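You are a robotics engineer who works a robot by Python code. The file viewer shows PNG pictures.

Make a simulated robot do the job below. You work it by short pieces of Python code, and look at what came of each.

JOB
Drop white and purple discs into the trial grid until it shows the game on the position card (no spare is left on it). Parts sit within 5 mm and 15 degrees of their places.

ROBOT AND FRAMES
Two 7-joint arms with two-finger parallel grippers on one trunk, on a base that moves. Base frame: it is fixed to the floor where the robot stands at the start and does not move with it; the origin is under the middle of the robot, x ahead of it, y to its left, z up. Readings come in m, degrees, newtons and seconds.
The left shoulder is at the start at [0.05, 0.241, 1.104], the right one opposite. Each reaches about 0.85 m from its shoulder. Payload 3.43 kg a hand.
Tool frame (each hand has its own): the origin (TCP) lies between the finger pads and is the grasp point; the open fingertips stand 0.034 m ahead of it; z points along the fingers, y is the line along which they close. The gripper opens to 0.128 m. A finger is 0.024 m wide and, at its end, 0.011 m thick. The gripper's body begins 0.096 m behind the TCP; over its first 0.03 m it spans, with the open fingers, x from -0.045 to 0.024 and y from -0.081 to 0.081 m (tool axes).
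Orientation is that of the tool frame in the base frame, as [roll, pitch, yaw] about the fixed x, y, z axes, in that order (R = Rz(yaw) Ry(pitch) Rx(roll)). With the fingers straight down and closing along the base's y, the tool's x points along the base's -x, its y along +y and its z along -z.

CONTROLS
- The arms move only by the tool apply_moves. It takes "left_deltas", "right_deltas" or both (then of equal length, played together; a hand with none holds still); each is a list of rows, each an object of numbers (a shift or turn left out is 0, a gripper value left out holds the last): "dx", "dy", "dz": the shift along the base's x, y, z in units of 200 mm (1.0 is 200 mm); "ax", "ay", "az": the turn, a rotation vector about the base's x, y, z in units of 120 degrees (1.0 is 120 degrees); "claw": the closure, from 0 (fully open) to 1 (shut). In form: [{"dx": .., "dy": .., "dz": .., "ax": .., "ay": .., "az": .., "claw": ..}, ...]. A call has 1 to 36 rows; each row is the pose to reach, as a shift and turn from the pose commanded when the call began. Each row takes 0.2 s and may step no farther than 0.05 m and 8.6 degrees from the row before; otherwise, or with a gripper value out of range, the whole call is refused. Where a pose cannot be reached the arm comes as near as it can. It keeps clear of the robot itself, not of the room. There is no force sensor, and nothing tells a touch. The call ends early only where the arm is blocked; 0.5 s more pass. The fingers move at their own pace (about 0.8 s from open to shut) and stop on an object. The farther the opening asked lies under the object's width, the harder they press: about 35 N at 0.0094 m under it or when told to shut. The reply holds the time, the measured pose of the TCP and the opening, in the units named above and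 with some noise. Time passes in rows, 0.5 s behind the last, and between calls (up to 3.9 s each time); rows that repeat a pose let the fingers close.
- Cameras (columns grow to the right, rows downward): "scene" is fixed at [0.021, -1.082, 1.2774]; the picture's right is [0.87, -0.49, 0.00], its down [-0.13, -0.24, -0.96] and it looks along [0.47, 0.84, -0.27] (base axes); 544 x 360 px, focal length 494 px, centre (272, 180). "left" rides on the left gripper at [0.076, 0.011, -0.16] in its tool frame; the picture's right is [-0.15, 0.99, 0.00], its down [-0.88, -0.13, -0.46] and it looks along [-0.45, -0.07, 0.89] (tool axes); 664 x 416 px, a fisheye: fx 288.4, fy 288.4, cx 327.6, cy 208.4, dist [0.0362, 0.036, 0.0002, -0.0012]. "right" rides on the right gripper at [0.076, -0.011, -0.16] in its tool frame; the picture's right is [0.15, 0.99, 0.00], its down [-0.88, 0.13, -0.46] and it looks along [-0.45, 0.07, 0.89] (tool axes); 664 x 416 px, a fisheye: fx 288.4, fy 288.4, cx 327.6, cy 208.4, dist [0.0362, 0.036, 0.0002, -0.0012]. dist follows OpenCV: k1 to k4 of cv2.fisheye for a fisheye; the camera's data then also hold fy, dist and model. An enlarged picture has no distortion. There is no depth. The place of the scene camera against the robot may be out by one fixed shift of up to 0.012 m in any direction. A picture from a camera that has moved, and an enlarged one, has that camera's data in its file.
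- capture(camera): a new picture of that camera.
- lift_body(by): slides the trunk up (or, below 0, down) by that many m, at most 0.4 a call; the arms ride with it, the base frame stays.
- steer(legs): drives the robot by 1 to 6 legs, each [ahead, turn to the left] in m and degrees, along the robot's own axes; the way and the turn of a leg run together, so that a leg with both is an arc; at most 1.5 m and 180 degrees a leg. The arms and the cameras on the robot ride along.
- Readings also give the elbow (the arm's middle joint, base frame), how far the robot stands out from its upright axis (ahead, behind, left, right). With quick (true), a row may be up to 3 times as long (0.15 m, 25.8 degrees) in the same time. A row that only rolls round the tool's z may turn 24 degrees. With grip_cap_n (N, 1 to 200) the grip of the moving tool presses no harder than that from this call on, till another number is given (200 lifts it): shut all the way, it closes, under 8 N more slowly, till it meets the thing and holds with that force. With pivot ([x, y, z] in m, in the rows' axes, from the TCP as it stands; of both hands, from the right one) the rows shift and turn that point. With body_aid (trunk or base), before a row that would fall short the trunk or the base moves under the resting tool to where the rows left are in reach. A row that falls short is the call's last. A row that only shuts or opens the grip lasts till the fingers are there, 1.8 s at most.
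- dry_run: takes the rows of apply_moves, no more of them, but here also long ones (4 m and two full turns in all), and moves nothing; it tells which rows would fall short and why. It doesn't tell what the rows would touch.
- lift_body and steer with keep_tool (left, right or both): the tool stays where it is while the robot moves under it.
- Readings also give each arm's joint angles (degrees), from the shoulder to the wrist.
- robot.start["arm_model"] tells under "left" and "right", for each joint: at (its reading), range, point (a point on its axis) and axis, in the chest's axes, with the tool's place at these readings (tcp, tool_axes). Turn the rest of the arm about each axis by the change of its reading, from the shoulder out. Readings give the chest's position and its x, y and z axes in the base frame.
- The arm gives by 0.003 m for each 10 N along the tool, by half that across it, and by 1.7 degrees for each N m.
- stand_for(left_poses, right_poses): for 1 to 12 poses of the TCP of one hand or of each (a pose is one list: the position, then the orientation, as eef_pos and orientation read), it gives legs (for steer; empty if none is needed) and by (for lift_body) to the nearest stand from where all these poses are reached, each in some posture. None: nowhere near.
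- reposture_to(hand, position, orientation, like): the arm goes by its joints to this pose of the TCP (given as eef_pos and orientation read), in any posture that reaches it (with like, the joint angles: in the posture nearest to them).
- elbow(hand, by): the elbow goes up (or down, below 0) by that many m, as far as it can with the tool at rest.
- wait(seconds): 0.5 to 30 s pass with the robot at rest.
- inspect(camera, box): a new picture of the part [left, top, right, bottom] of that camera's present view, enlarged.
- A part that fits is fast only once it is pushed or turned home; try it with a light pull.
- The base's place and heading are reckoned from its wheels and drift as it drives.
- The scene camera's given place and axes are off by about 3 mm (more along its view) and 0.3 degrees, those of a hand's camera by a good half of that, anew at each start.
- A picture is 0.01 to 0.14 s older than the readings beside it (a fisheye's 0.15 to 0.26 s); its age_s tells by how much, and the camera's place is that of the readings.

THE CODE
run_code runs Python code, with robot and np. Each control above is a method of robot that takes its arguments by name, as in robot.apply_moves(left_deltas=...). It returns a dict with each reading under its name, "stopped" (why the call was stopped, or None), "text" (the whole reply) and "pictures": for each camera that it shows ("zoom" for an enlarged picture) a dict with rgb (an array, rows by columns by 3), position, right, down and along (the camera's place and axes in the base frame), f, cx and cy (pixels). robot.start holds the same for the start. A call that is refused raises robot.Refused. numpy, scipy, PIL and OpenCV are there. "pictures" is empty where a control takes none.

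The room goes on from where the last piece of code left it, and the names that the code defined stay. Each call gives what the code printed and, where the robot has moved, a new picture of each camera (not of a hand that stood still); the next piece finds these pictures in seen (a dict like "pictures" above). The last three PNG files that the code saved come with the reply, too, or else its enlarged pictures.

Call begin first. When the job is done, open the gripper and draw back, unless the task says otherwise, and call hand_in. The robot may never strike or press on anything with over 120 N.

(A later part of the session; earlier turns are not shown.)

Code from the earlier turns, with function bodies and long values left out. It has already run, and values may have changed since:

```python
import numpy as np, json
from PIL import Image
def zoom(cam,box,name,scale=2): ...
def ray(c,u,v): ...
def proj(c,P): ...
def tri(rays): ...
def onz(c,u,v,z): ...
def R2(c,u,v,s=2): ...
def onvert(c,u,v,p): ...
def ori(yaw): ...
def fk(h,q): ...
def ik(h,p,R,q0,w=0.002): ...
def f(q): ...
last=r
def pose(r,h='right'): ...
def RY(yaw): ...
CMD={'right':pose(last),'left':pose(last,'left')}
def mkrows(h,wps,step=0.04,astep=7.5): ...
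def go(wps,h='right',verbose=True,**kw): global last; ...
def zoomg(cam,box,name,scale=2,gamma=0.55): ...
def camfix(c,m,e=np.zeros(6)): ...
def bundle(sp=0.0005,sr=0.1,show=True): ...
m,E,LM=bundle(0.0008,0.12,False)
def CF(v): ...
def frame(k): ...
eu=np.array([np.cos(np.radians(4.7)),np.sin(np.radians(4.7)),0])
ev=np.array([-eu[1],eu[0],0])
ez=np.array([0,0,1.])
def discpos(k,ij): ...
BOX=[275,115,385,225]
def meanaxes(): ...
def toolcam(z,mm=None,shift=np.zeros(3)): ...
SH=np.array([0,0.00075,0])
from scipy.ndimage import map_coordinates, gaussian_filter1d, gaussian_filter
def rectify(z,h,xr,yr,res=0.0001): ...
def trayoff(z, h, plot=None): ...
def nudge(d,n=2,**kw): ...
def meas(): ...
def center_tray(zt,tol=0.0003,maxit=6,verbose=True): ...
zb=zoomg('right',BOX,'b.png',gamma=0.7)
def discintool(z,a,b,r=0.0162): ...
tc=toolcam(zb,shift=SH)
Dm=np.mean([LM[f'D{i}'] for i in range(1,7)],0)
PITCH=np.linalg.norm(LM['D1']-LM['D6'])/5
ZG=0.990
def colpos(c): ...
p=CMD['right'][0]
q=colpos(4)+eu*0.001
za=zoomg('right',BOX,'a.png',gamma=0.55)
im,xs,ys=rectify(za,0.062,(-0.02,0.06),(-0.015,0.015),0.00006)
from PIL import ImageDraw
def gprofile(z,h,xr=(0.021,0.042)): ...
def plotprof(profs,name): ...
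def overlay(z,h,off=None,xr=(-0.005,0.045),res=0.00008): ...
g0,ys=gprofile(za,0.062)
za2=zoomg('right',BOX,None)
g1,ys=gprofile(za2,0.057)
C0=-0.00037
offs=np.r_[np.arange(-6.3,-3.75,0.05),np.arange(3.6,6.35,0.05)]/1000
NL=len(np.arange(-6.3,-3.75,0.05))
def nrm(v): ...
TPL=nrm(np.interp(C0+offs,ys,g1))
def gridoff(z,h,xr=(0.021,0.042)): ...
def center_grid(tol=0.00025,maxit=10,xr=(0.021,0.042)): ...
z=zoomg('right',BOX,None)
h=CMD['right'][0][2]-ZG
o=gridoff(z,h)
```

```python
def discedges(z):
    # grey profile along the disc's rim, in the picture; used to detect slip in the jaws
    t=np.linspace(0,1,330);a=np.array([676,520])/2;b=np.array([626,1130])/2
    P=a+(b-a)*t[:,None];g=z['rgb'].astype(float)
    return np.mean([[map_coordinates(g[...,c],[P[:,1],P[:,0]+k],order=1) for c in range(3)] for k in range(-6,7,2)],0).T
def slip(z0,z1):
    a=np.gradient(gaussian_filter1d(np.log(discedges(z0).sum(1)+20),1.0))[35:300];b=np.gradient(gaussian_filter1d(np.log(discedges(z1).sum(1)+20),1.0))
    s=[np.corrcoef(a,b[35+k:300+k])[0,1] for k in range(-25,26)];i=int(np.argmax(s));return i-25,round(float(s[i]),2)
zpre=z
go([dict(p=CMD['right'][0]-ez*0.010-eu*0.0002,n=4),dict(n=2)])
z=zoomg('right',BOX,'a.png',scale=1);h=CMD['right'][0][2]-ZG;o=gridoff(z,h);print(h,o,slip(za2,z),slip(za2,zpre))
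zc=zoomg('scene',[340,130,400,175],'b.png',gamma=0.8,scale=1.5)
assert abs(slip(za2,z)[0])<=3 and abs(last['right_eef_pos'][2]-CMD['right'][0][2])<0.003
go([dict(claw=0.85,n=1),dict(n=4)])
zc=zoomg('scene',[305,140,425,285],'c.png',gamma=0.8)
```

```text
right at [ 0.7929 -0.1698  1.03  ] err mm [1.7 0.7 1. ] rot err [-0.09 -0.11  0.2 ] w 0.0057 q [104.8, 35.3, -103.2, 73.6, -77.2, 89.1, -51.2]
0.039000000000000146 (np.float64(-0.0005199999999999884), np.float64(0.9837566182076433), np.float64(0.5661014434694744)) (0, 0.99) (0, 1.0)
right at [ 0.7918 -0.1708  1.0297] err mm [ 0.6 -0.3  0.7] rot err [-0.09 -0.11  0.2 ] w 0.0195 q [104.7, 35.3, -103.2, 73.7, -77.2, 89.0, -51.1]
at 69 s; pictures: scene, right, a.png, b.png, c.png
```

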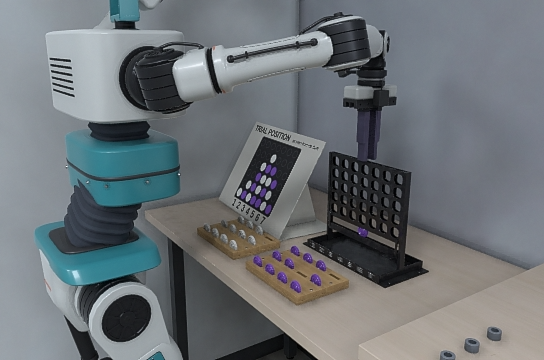

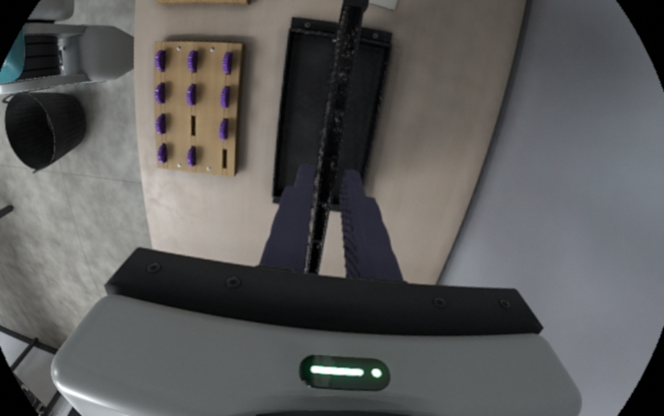

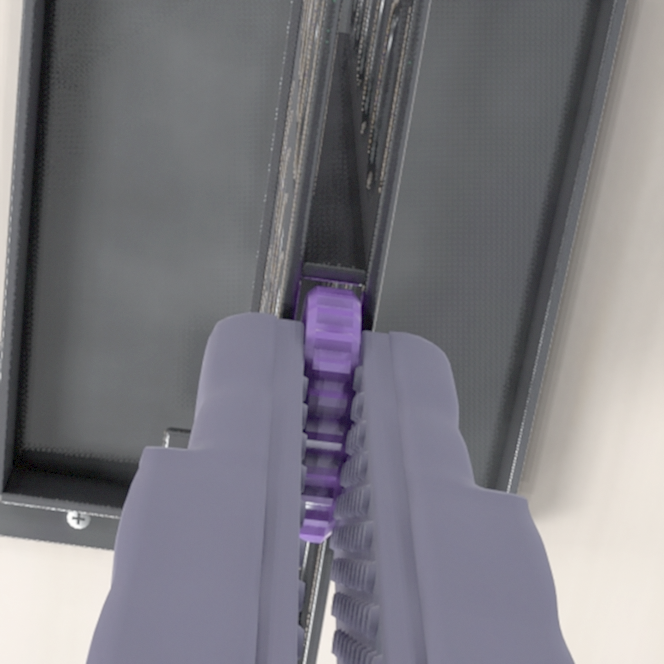

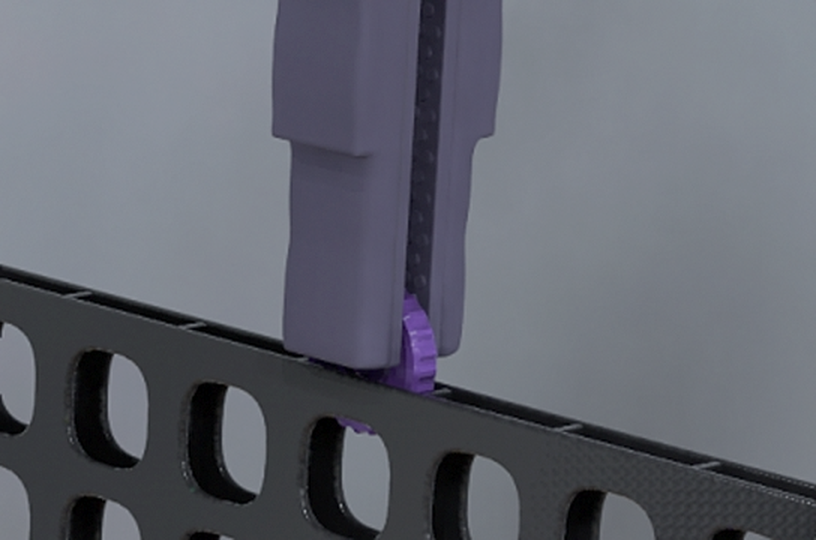

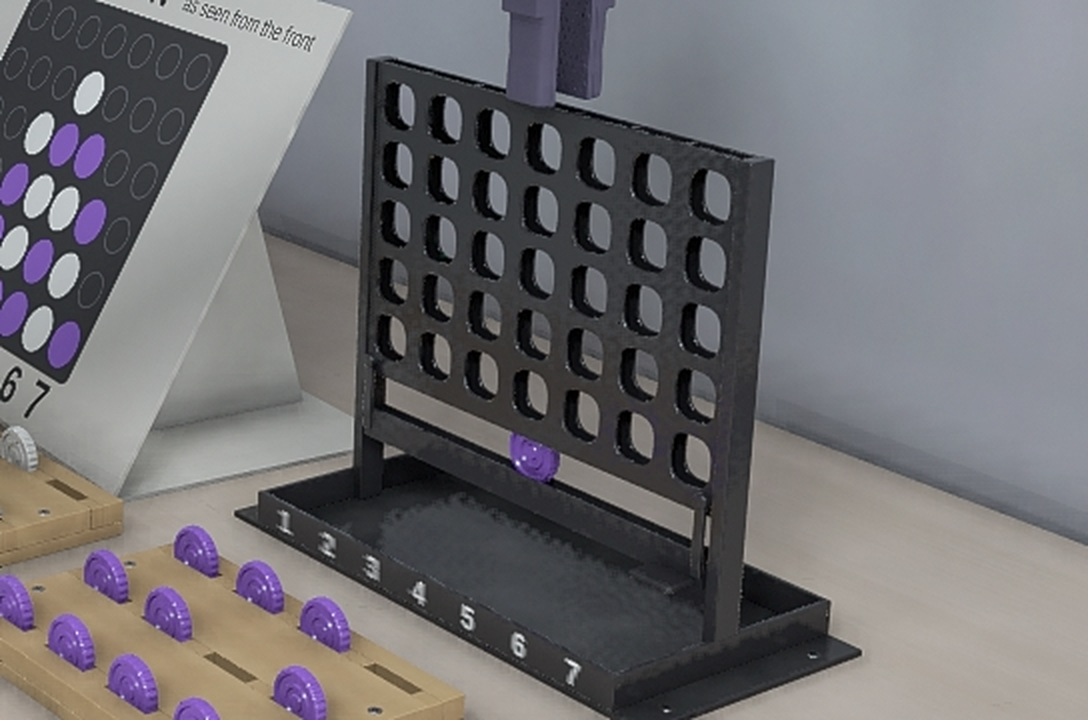

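```python
go([dict(p=CMD['right'][0]+ez*0.06,claw=0.8,step=0.02)])
zc=zoomg('scene',[325,205,405,260],'a.png',gamma=0.6)
p=discpos('P',(2,1))
go([dict(p=[0.62,-0.19,1.09]),dict(p=[p[0]+0.001,p[1]-0.001,0.85]),dict(n=2)])
zc=zoomg('right',[450,40,664,254],'b.png',gamma=0.5)
```

```text
right at [ 0.7914 -0.1712  1.0894] err mm [ 0.2 -0.7  0.4] rot err [ 0.01 -0.1   0.2 ] w 0.0257 q [110.7, 33.5, -102.8, 69.8, -73.4, 94.9, -53.0]
right at [ 0.6363 -0.213   0.8511] err mm [-1.2 -1.5  1.1] rot err [-0.1  -0.01  0.2 ] w 0.0257 q [92.9, 56.1, -115.9, 113.4, -98.1, 67.9, -29.5]
at 73 s; pictures: scene, right, a.png, b.png
```

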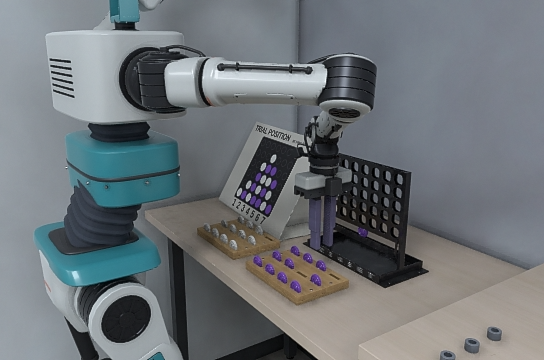

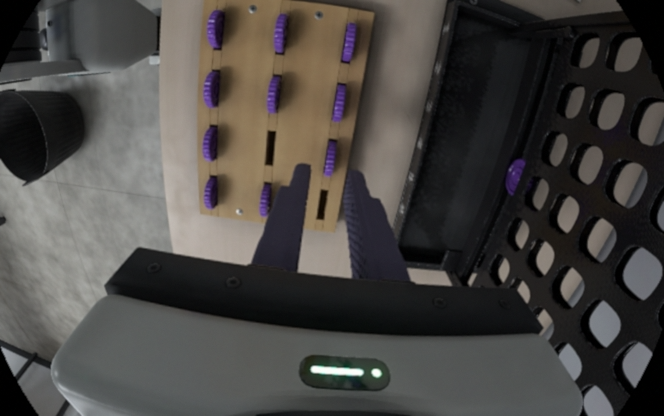

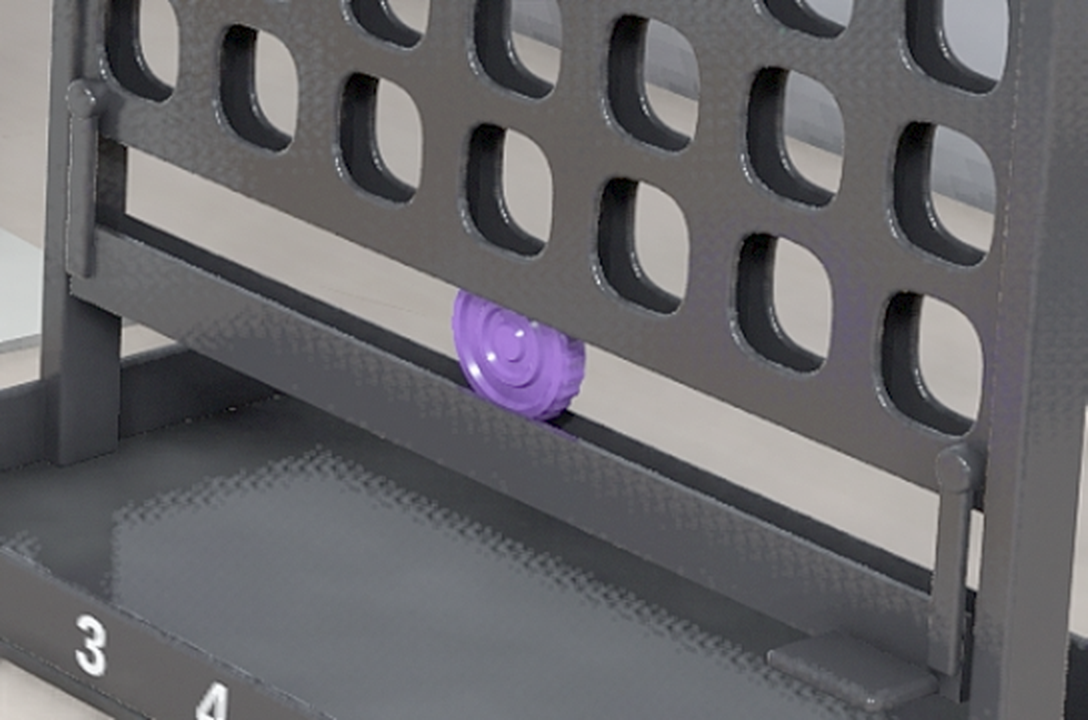

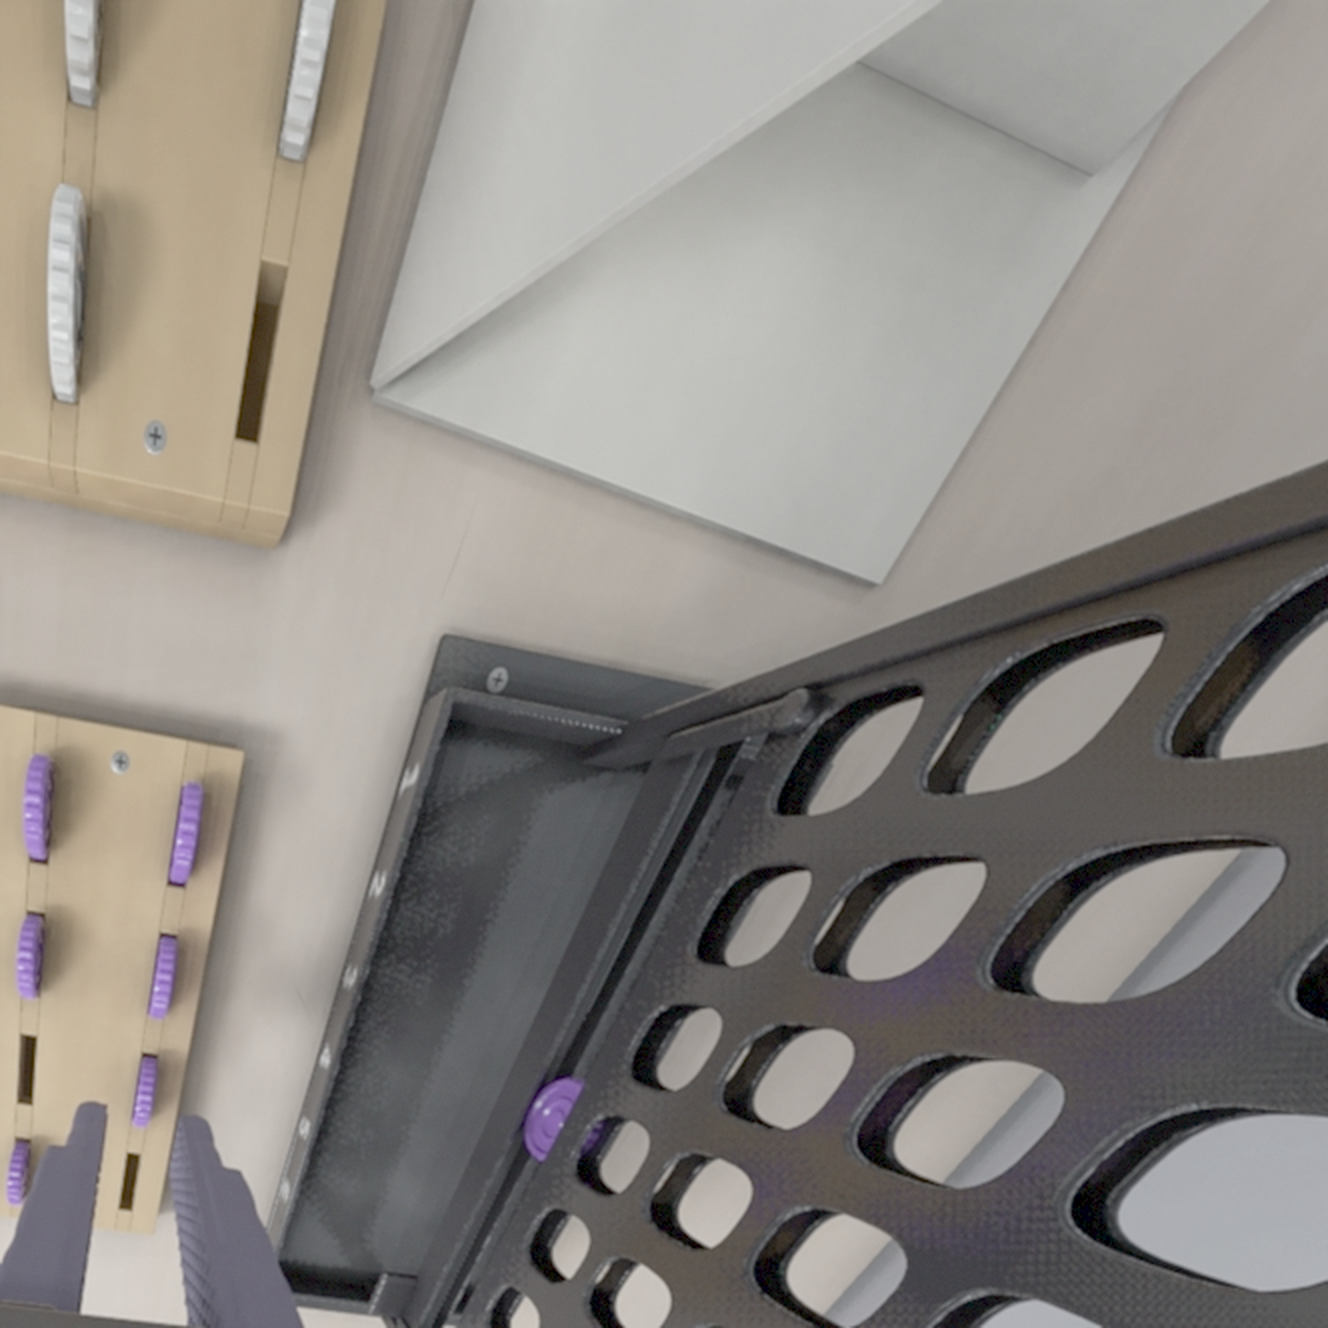

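```python
def trayoff(z,h):
    im,xs,ys=rectify(z,h,(0.0195,0.026),(-0.008,0.008),0.00005)
    g=im.astype(float).mean(2).mean(0);hp=gaussian_filter1d(g,8)-gaussian_filter1d(g,1.5)
    _,i,k=max((hp[i]+hp[i+k],i,k) for k in range(152,162) for i in range(len(ys)-k))
    return float(ys[i]+ys[i+k])/2,k*0.05,float(hp[i]),float(hp[i+k])
def discx(z):
    # disc centre along tool x from its near edge against the dark grid
    g=discedges(z).max(1);d=np.gradient(gaussian_filter1d(np.log(g+10),1.5));i=int(np.argmax(d[:66]))
    uv=np.array([676,520])+(np.array([626,1130])-[676,520])*i/329
    p,dd=R2(toolcam(z,shift=SH),*uv);e=np.array([dd[0],dd[2]]);e/=np.linalg.norm(e);n=np.array([-e[1],e[0]])
    return float((n@p[[0,2]]+0.0162-n[1]*0.0365)/n[0])
def colx(z,c):
    # column centre along tool x, from the camera's reported place
    return float((colpos(c)-z['position'])@ev+CB)
CB=0;CB=(0.0167-PITCH/2)-colx(za2,4)
print('CB',CB,'disc x',discx(za),discx(za2),discx(zpre),'col x',colx(za,4),colx(zpre,4),colx(z,4))
ZT=0.757;USED={('P',(1,1))};GRID={c:'' for c in range(1,8)};GRID[4]='P'
TARGET={1:'W',2:'PW',3:'WPPW',4:'PWWPW',5:'PPWP',6:'WWP',7:'P'}
def pick(k,ij):
    assert (k,ij) not in USED
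    p=discpos(k,ij)+eu*0.0008-ev*0.0005;c=CMD['right'][0];w=[]
    if c[0]>0.66: 
        assert c[2]>1.08
        w.append(dict(p=[min(p[0],0.62),(c[1]+p[1])/2,1.09],claw=0.8))
    w+=[dict(p=[p[0],p[1],min(c[2],0.95)],claw=0.8),dict(p=[p[0],p[1],0.85]),dict(p=[p[0],p[1],0.822],step=0.015),dict(n=2)]
    go(w,verbose=False)
    z=zoomg('right',BOX,None);o=trayoff(z,0.822-ZT);assert abs(o[0])<0.004 and o[2]>3 and o[3]>1.5,o
    hist=[round(o[0]*1000,2)]
    q=CMD['right'][0]+eu*o[0]*0.8;q[2]=0.7975
    go([dict(p=q,step=0.009),dict(n=2)],verbose=False)
    for it in range(7):
        z=zoomg('right',BOX,None);o=trayoff(z,0.7975-ZT);hist.append(round(o[0]*1000,2))
        assert abs(o[0])<0.004 and o[2]>3 and o[3]>1.5,o
        if abs(o[0])<0.0005: break
        nudge(eu*o[0]*0.7,verbose=False)
    assert abs(o[0])<0.0009
    r=go([dict(claw=1.0,n=1),dict(n=3)],grip_cap_n=12,verbose=False);w0=r['right_width']
    assert 0.0045<w0<0.0075,w0
    z0=zoomg('right',BOX,None);p=CMD['right'][0]
    r=go([dict(p=p+ez*0.016,step=0.004),dict(p=p+ez*0.05,step=0.02),dict(n=1)],verbose=False)
    z1=zoomg('right',BOX,None);s=slip(z0,z1);USED.add((k,ij))
    print('pick',k,ij,'offsets',hist,'width',w0,r['right_width'],'slip',s)
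    assert 0.0045<r['right_width']<0.0075 and abs(s[0])<=8
    return z1
GU={}
def hover(c):
    p=CMD['right'][0];q=colpos(c)+eu*GU.get(c,0.0018)
    go([dict(p=[p[0],p[1],0.95]),dict(p=[max(p[0],0.60),(2*p[1]+q[1])/3,1.09]),dict(p=[q[0],q[1],1.09]),dict(p=[q[0],q[1],ZG+0.061],step=0.015),dict(n=2)],verbose=False)
    z=zoomg('right',BOX,None);dx=discx(z);cx=colx(z,c);o=gridoff(z,0.061,XR(c))
    print('hover col',c,'disc x',round(dx*1000,1),'col x',round(cx*1000,1),'off',np.round([o[0]*1000,o[1],o[2]],2))
    return z,dx,cx,o
def XR(c): return (0.021,0.042)
def insert(c,z,dx,cx,o):
    assert abs(cx-dx)<0.005 and o[1]>0.6 and o[1]-o[2]>0.08
    z0=z
    go([dict(p=CMD['right'][0]+eu*o[0]+ev*(cx-dx)-ez*0.006,n=2),dict(n=2)],verbose=False)
    z,o=center_grid(0.0003,xr=XR(c));assert o is not None and abs(o)<0.00035
    GU[c]=float((CMD['right'][0]-colpos(c))@eu)
    r=go([dict(p=CMD['right'][0]-ez*0.006,n=3),dict(n=2)],verbose=False)
    z=zoomg('right',BOX,None);o=gridoff(z,0.049,XR(c));s=slip(z0,z);dz=r['right_eef_pos'][2]-CMD['right'][0][2]
    print('  in 3: off',round(o[0]*1000,2),'slip',s,'dz',round(dz*1000,1),'along',round((colx(z,c)-dx)*1000,1))
    assert abs(s[0])<=3 and abs(o[0])<0.001 and dz<0.0028
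    r=go([dict(p=CMD['right'][0]-ez*0.008+eu*o[0]*0.5,n=4),dict(n=2)],verbose=False)
    z=zoomg('right',BOX,None);o=gridoff(z,0.041,XR(c));s=slip(z0,z);dz=r['right_eef_pos'][2]-CMD['right'][0][2]
    print('  in 11: off',round(o[0]*1000,2),'slip',s,'dz',round(dz*1000,1),'along',round((colx(z,c)-dx)*1000,1),'w',r['right_width'])
    assert abs(s[0])<=5 and abs(o[0])<0.001 and dz<0.003
    return z
def release(k,c):
    assert TARGET[c][len(GRID[c])]==k
    go([dict(claw=0.85,n=1),dict(n=3)],verbose=False);GRID[c]+=k
    go([dict(p=CMD['right'][0]+ez*0.059,claw=0.8,step=0.02)],verbose=False)
z1=pick('P',(2,1))
H=hover(5)
overlay(H[0],0.061,H[3][0],res=0.00005).save('a.png')
zi=insert(5,*H)
overlay(zi,0.041,res=0.00005).save('b.png')
zc=zoomg('scene',[325,125,415,190],'c.png',gamma=0.8)
```

```text
CB 0.07549337518091326 disc x -0.0008496020725887694 -0.0008496020725887694 -0.0008496020725887694 col x -0.00032953482040125326 -0.0014530925551416163 -0.0017602776220500271
pick P (2, 1) offsets [1.27, -0.38] width 0.0059 0.0059 slip (0, 0.97)
hover col 5 disc x 0.3 col x -1.7 off [-0.7   1.    0.58]
grid offsets [-0.38, -0.12] [1.   0.56]
  in 3: off 0.14 slip (0, 0.98) dz 1.8 along 0.5
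  in 11: off 0.28 slip (0, 0.99) dz 0.2 along 0.9 w 0.0059
at 87 s; pictures: scene, right, a.png, b.png, c.png
```

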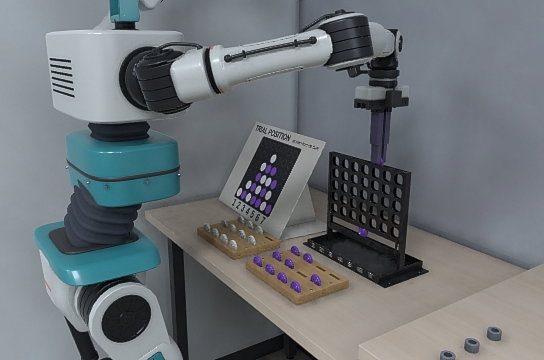

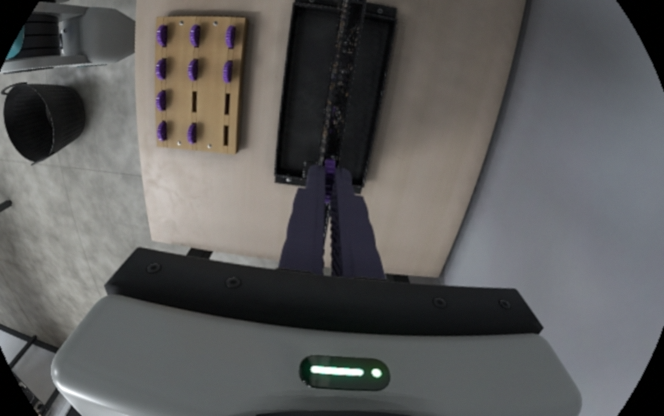

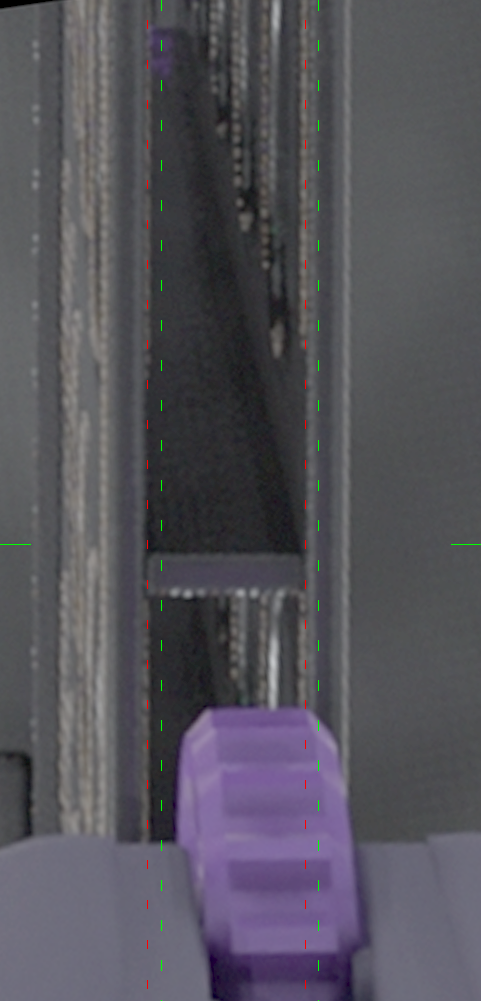

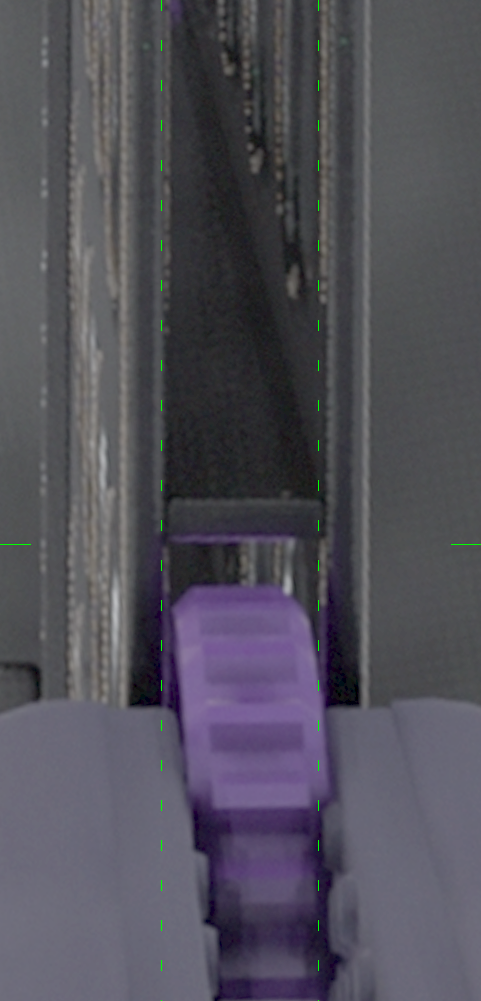

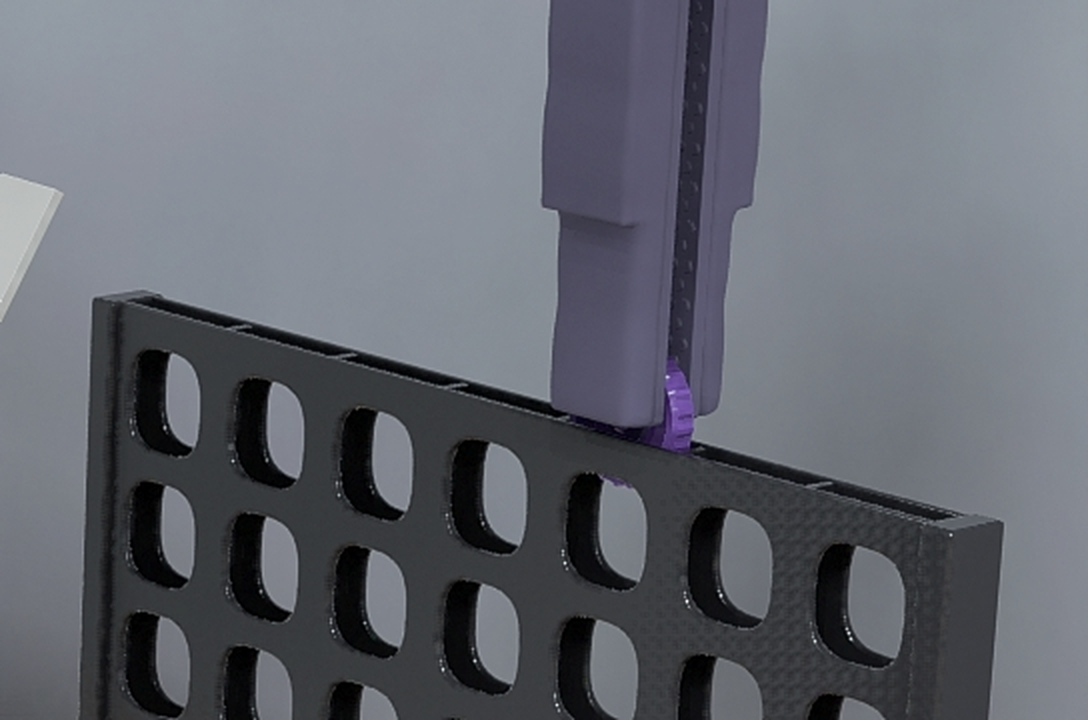

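```python
def do(k,ij,c):
    assert TARGET[c][len(GRID[c])]==k
    pick(k,ij);H=hover(c);zi=insert(c,*H);release(k,c);return zi
def look(name='c.png'): return zoomg('scene',[305,140,425,285],name,gamma=0.8)
release('P',5)
zi=do('P',(2,3),2);overlay(zi,0.041).save('a.png')
zi=do('P',(2,2),7);overlay(zi,0.041).save('b.png')
look();print(GRID)
```

```text
pick P (2, 3) offsets [0.47, 0.62, -0.63, -0.13] width 0.0058 0.0058 slip (0, 0.95)
hover col 2 disc x 0.3 col x 0.0 off [-0.66  0.99  0.6 ]
grid offsets [-0.7, 0.82, 0.58, -0.28] [0.98 0.57]
  in 3: off -0.04 slip (0, 0.99) dz 0.8 along -0.6
  in 11: off -0.04 slip (0, 0.99) dz 1.1 along -0.5 w 0.0058
pick P (2, 2) offsets [0.62, 0.1] width 0.0056 0.0056 slip (0, 0.98)
hover col 7 disc x -0.3 col x -1.4 off [-1.28  0.96  0.64]
grid offsets [0.34, -0.48, 1.12, -0.58, -0.08] [0.97 0.67]
  in 3: off -0.14 slip (0, 1.0) dz 1.3 along 1.3
  in 11: off -0.1 slip (0, 0.99) dz -0.5 along 1.8 w 0.0056
{1: '', 2: 'P', 3: '', 4: 'P', 5: 'P', 6: '', 7: 'P'}
at 131 s; pictures: scene, right, a.png, b.png, c.png
```

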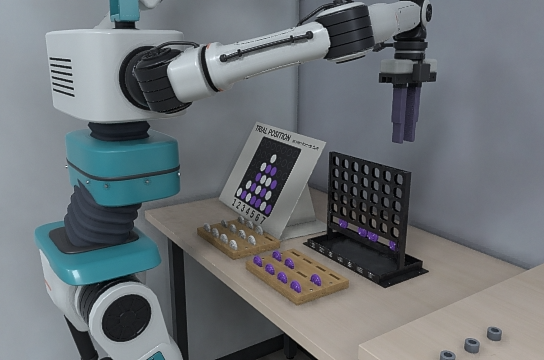

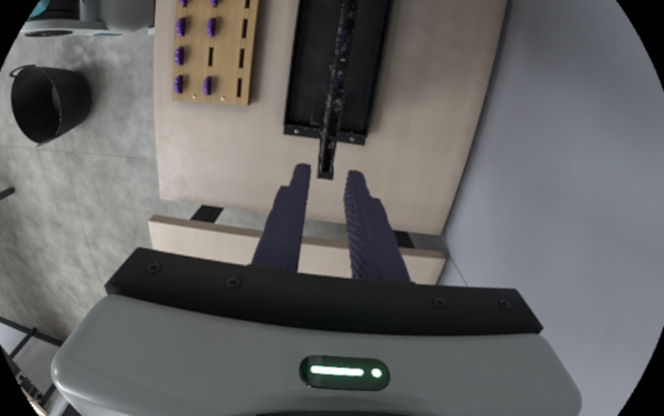

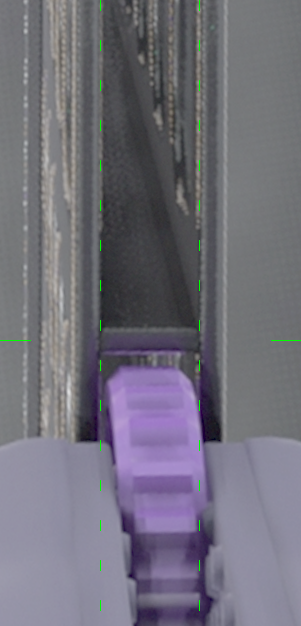

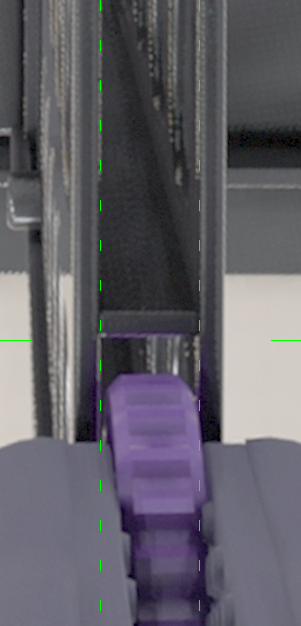

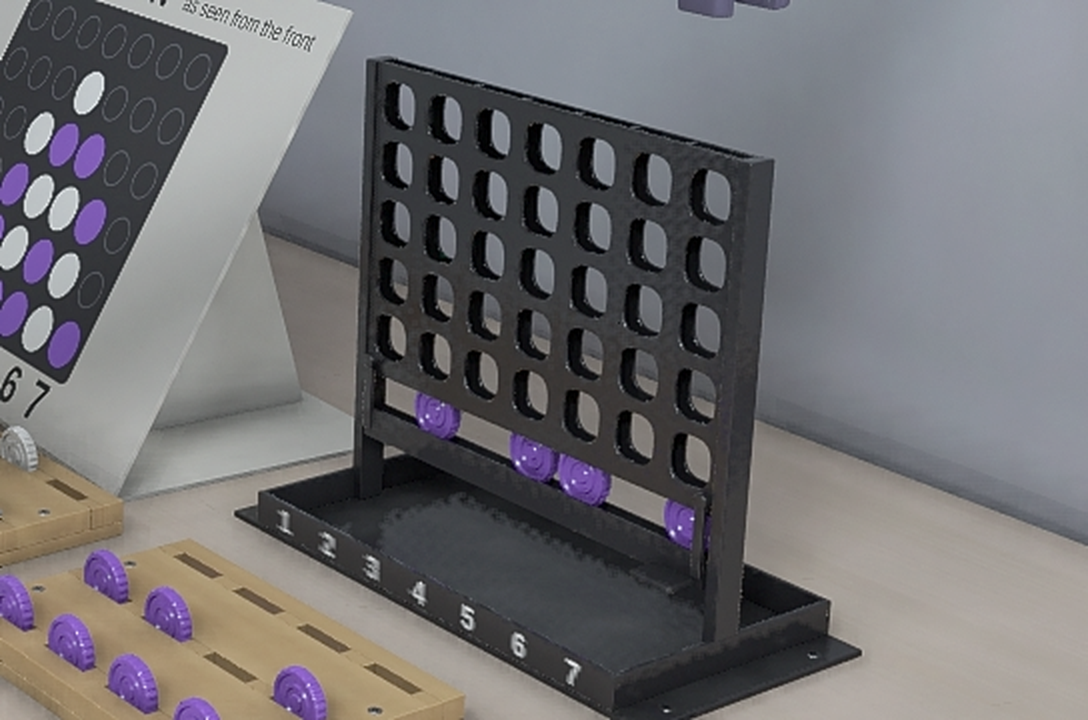

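```python
def center_grid(tol=0.0003,maxit=12,xr=(0.021,0.042),c=None,dx=0):
    hist=[]
    for it in range(maxit):
        z=zoomg('right',BOX,None);o=gridoff(z,CMD['right'][0][2]-ZG,xr);al=colx(z,c)-dx;hist.append((round(float(o[0]*1000),2),round(al*1000,1)))
        if not(o[1]>0.6 and o[1]-o[2]>0.08): print('weak match',o);return z,None,al
        if abs(o[0])<tol and abs(al)<0.0014: break
        nudge(eu*o[0]*0.6+ev*al*0.5,verbose=False)
    print('  grid offsets',hist,np.round(o[1:],2));return z,o[0],al
def insert(c,z,dx,cx,o):
    assert abs(cx-dx)<0.005 and o[1]>0.6 and o[1]-o[2]>0.08
    z0=z
    go([dict(p=CMD['right'][0]+eu*o[0]*0.8+ev*(cx-dx)*0.7-ez*0.006,n=2),dict(n=2)],verbose=False)
    z,o,al=center_grid(0.0003,xr=XR(c),c=c,dx=dx);assert o is not None and abs(o)<0.00035
    GU[c]=float((CMD['right'][0]-colpos(c))@eu)
    r=go([dict(p=CMD['right'][0]-ez*0.006,n=3),dict(n=2)],verbose=False)
    z=zoomg('right',BOX,None);o=gridoff(z,0.049,XR(c));s=slip(z0,z);dz=r['right_eef_pos'][2]-CMD['right'][0][2];al=colx(z,c)-dx
    print('  in 3: off',round(o[0]*1000,2),'slip',s,'dz',round(dz*1000,1),'along',round(al*1000,1))
    assert abs(s[0])<=3 and abs(o[0])<0.001 and dz<0.0028
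    r=go([dict(p=CMD['right'][0]-ez*0.008+eu*o[0]*0.5+ev*al*0.6,n=4),dict(n=2)],verbose=False)
    z=zoomg('right',BOX,None);o=gridoff(z,0.041,XR(c));s=slip(z0,z);dz=r['right_eef_pos'][2]-CMD['right'][0][2]
    print('  in 11: off',round(o[0]*1000,2),'slip',s,'dz',round(dz*1000,1),'along',round((colx(z,c)-dx)*1000,1),'w',r['right_width'])
    assert abs(s[0])<=5 and abs(o[0])<0.001 and dz<0.003
    return z
z1=pick('W',(1,0));Image.fromarray(z1['rgb']).save('a.png');print(last['text'])
zoomg('scene',[130,20,400,290],'c.png',gamma=1)
H=hover(3)
overlay(H[0],0.061,H[3][0]).save('b.png')
```

```text
pick W (1, 0) offsets [0.6, 0.22] width 0.0057 0.0057 slip (0, 0.9)
clock: 140.2
left_eef_pos: [0.6813, 0.1518, 1.5149]
left_orientation: [-152.0, 29.3, -173.3]
left_width: 0.1282
left_joint angles: [137.9, 11.2, -61.4, 33.7, -79.8, 109.2, -145.8]
left_elbow: [0.4237, 0.3126, 1.439]
right_eef_pos: [0.5649, 0.0034, 0.8484]
right_orientation: [180.0, 0.0, 94.8]
right_width: 0.0057
right_joint angles: [93.4, 16.4, -116.7, 109.6, -95.8, 64.6, 5.8]
right_elbow: [0.5941, -0.2687, 1.2156]
right joints allow a turn about the tool's z of: [170.0, -170.0]
trunk travel left (down, up): [-0.374, 0.027]
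robot x, y, heading: [0.2081, 0.0006, 6.9]
stands out: [0.529, 0.28, 0.354, 0.374]
chest position: [0.2087, 0.0014, 1.2054]
chest axes: [[0.9929, 0.1191, 0.0], [-0.1191, 0.9929, 0.0], [0.0, 0.0, 1.0]]
hover col 3 disc x 1.1 col x 0.8 off [-0.24  0.99  0.6 ]
at 144 s; pictures: scene, right, a.png, c.png, b.png
```

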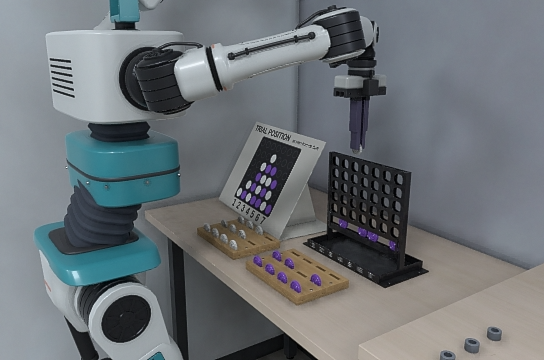

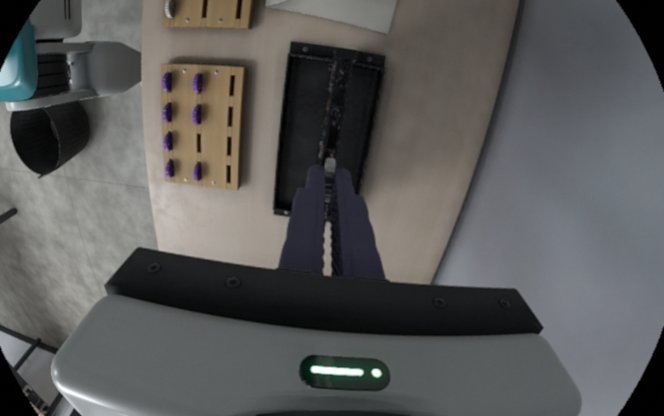

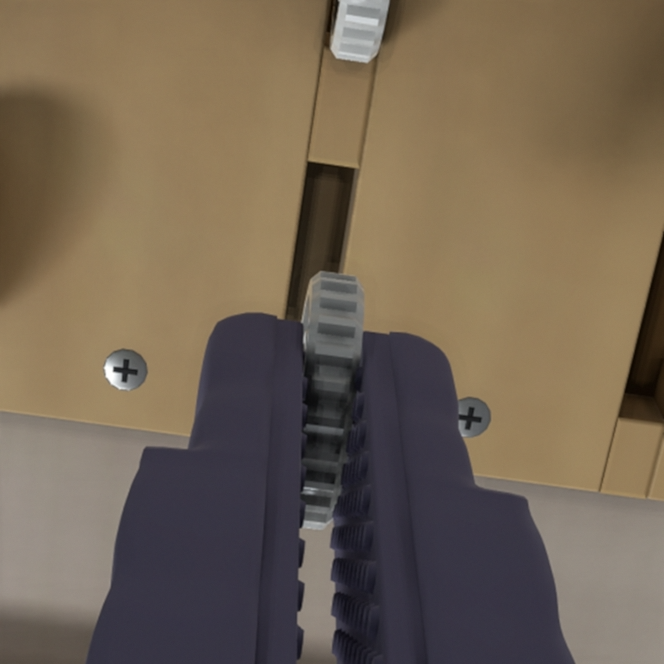

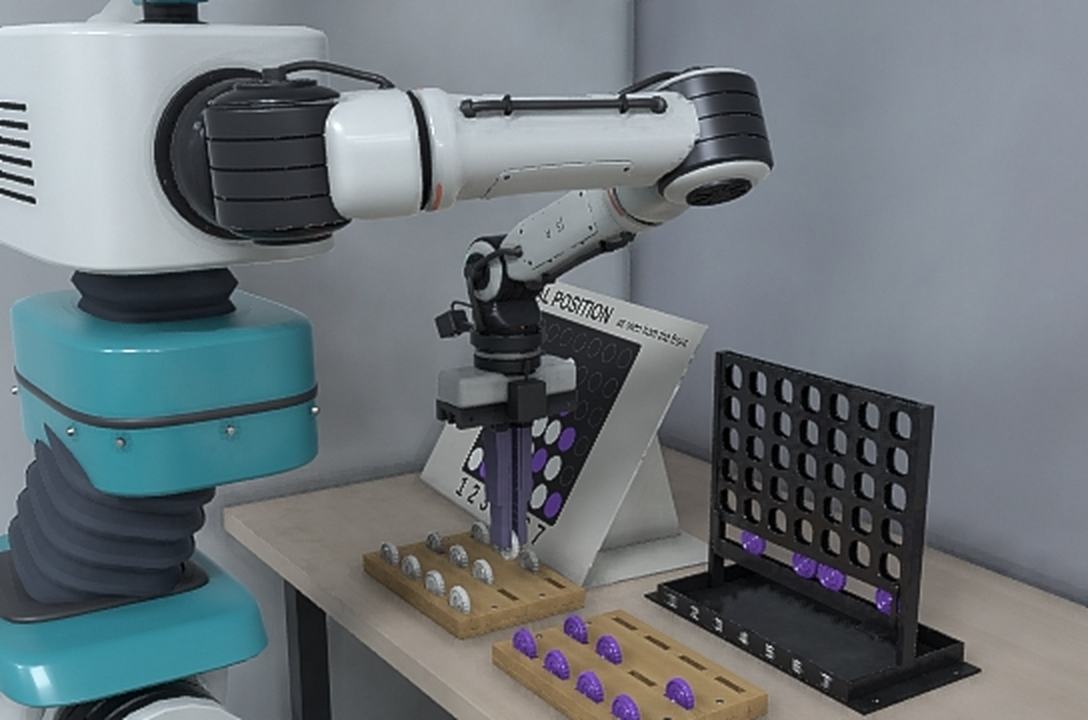

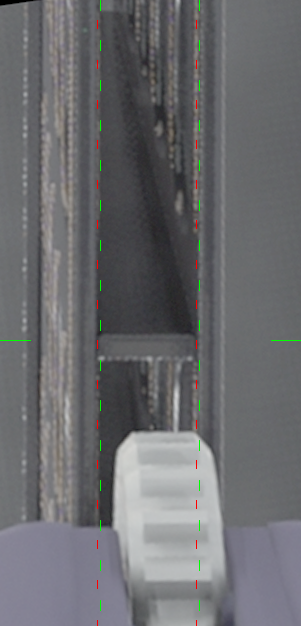

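```python
zi=insert(3,*H);release('W',3)
zi=do('W',(0,0),6)
look()
def XR(c): return (0.0122,0.0155) if c==1 else (0.021,0.042)
GU[1]=GU[2]
pick('W',(1,1));H=hover(1)
overlay(H[0],0.061,H[3][0],res=0.00005).save('b.png')
Image.fromarray((255*(H[0]['rgb']/255.)**0.55).astype(np.uint8)).save('a.png');print(GU)
```

```text
grid offsets [(-0.58, -1.1), (0.1, -0.3)] [1.   0.61]
  in 3: off -0.34 slip (0, 1.0) dz 1.8 along 0.1
  in 11: off 0.0 slip (0, 1.0) dz 1.1 along -1.2 w 0.0057
pick W (0, 0) offsets [-0.8, 0.87, 1.02, -0.38] width 0.0059 0.0059 slip (0, 0.94)
hover col 6 disc x -0.0 col x -0.1 off [-0.94  0.97  0.61]
  grid offsets [(0.06, -0.5)] [0.98 0.66]
  in 3: off 0.04 slip (0, 0.98) dz 1.1 along -0.5
  in 11: off -0.18 slip (0, 1.0) dz 0.5 along -0.6 w 0.0059
pick W (1, 1) offsets [1.3, -0.58, -0.48] width 0.0058 0.0058 slip (0, 0.97)
hover col 1 disc x -0.4 col x -1.3 off [-0.6   0.89  0.62]
{5: 0.0008340000000000103, 2: 0.0016300000000001608, 7: 0.0008000000000000138, 3: 0.0012600000000000406, 6: 0.0010480000000000604, 1: 0.0016300000000001608}
at 184 s; pictures: scene, right, c.png, b.png, a.png
```

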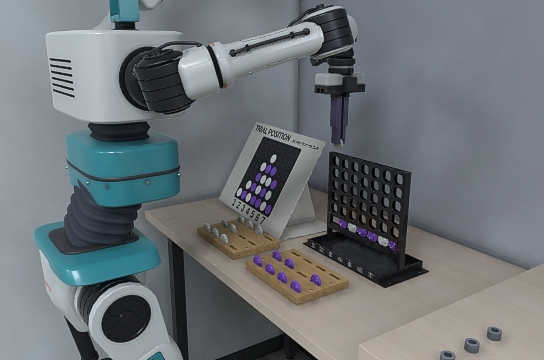

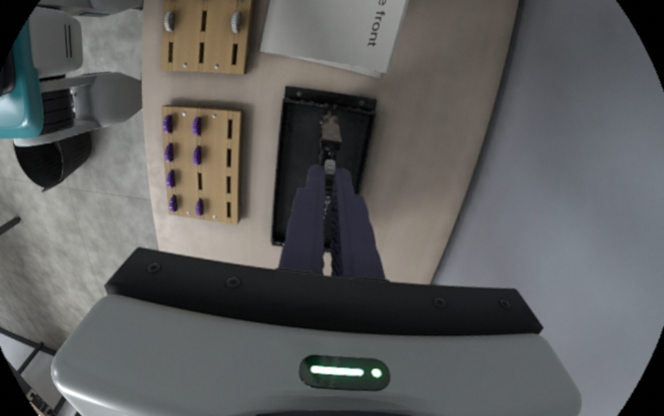

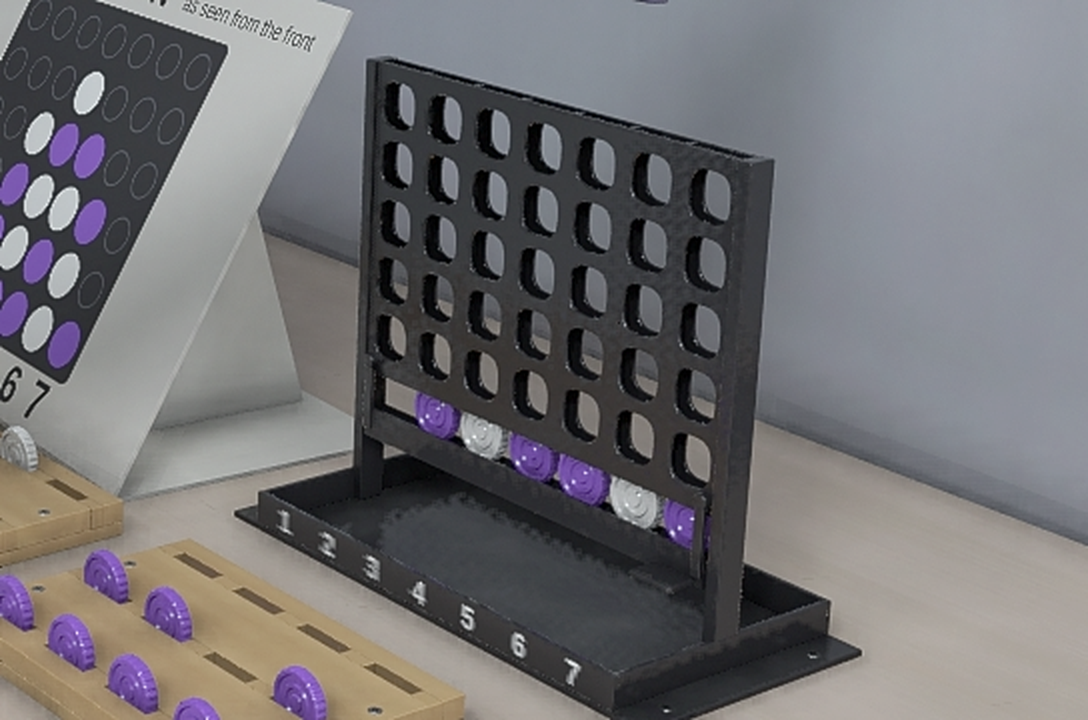

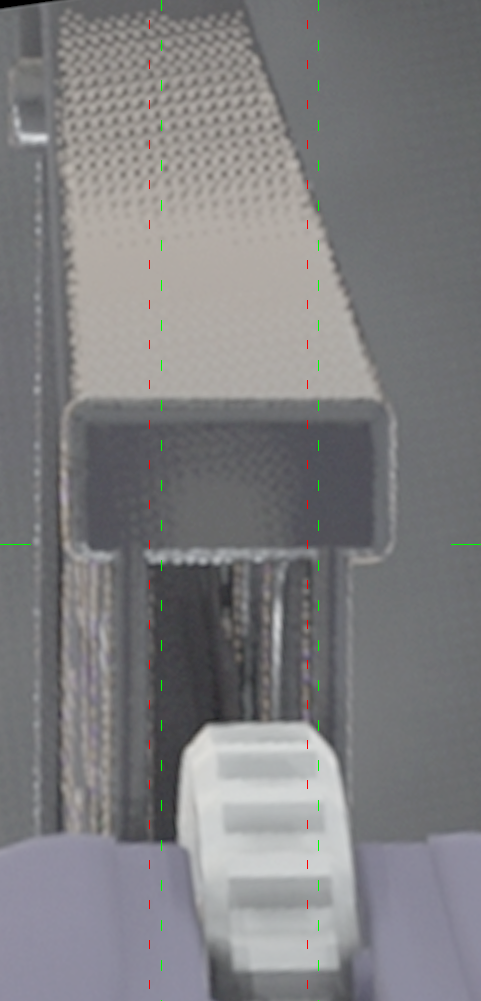

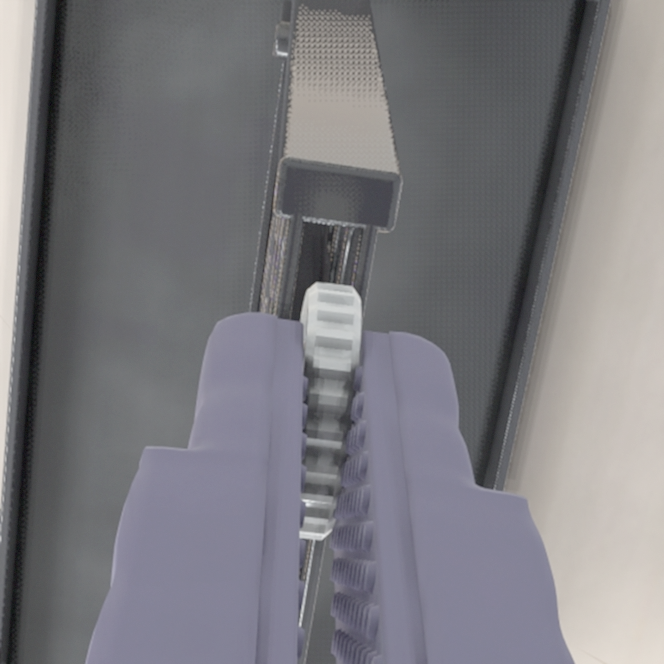

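```python
try:
    zi=insert(1,*H)
finally:
    z=zoomg('right',BOX,None);h=CMD['right'][0][2]-ZG;print(h)
    overlay(z,h,res=0.00005).save('b.png')
    zc=zoomg('scene',[315,125,375,175],'c.png',gamma=0.8,scale=1.5)
```

```text
grid offsets [(0.44, 0.4), (-1.18, 0.0), (-0.02, 0.6)] [0.84 0.6 ]
  in 3: off 0.4 slip (0, 1.0) dz -1.0 along -0.4
  in 11: off 0.36 slip (0, 0.99) dz 0.8 along 1.0 w 0.0058
0.040999999999999925
at 189 s; pictures: scene, right, b.png, c.png
```

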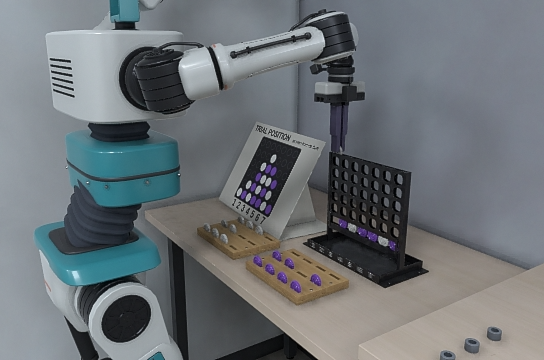

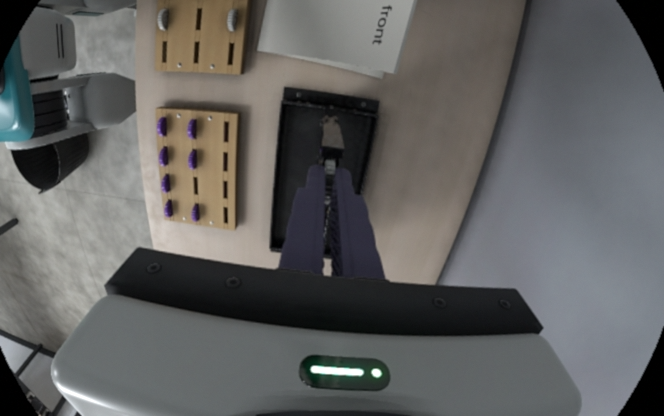

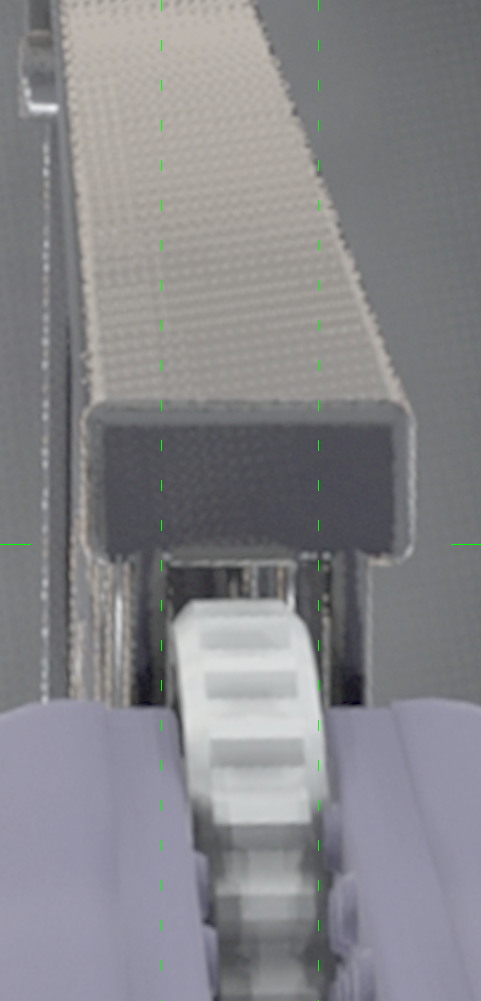

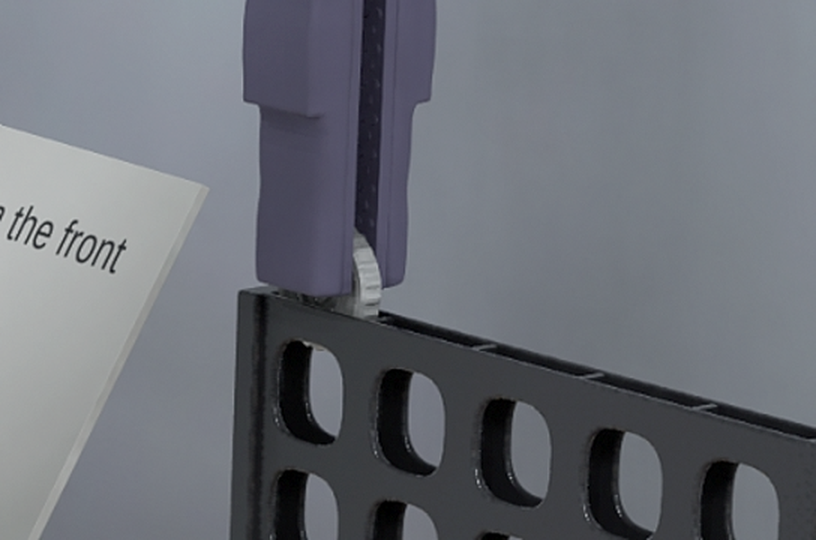

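```python
release('W',1);GU[4]=0.0012
look('a.png')
do('W',(0,1),4)
do('P',(1,0),3)
look();print(GRID,last['right_joint angles'])
```

```text
pick W (0, 1) offsets [0.57, 0.52, -0.23] width 0.0055 0.0055 slip (0, 0.92)
hover col 4 disc x 0.5 col x -0.7 off [-0.88  0.99  0.55]
  grid offsets [(0.02, -0.3)] [0.99 0.57]
  in 3: off 0.14 slip (0, 0.98) dz 0.3 along -0.3
  in 11: off 0.46 slip (0, 1.0) dz 1.1 along 0.6 w 0.0055
pick P (1, 0) offsets [-0.15, -0.35] width 0.0054 0.0054 slip (0, 0.97)
hover col 3 disc x 0.8 col x 0.1 off [-1.02  0.99  0.54]
  grid offsets [(0.24, -1.4), (0.14, -1.6), (-0.12, 1.7), (0.74, 0.9), (0.06, -1.2)] [0.99 0.6 ]
  in 3: off 0.4 slip (0, 0.99) dz -0.4 along -0.7
  in 11: off 0.18 slip (0, 1.0) dz 0.7 along -1.1 w 0.0054
{1: 'W', 2: 'P', 3: 'WP', 4: 'PW', 5: 'P', 6: 'W', 7: 'P'} [109.7, 29.3, -100.9, 68.6, -73.6, 95.3, -49.6]
at 232 s; pictures: scene, right, a.png, c.png
```

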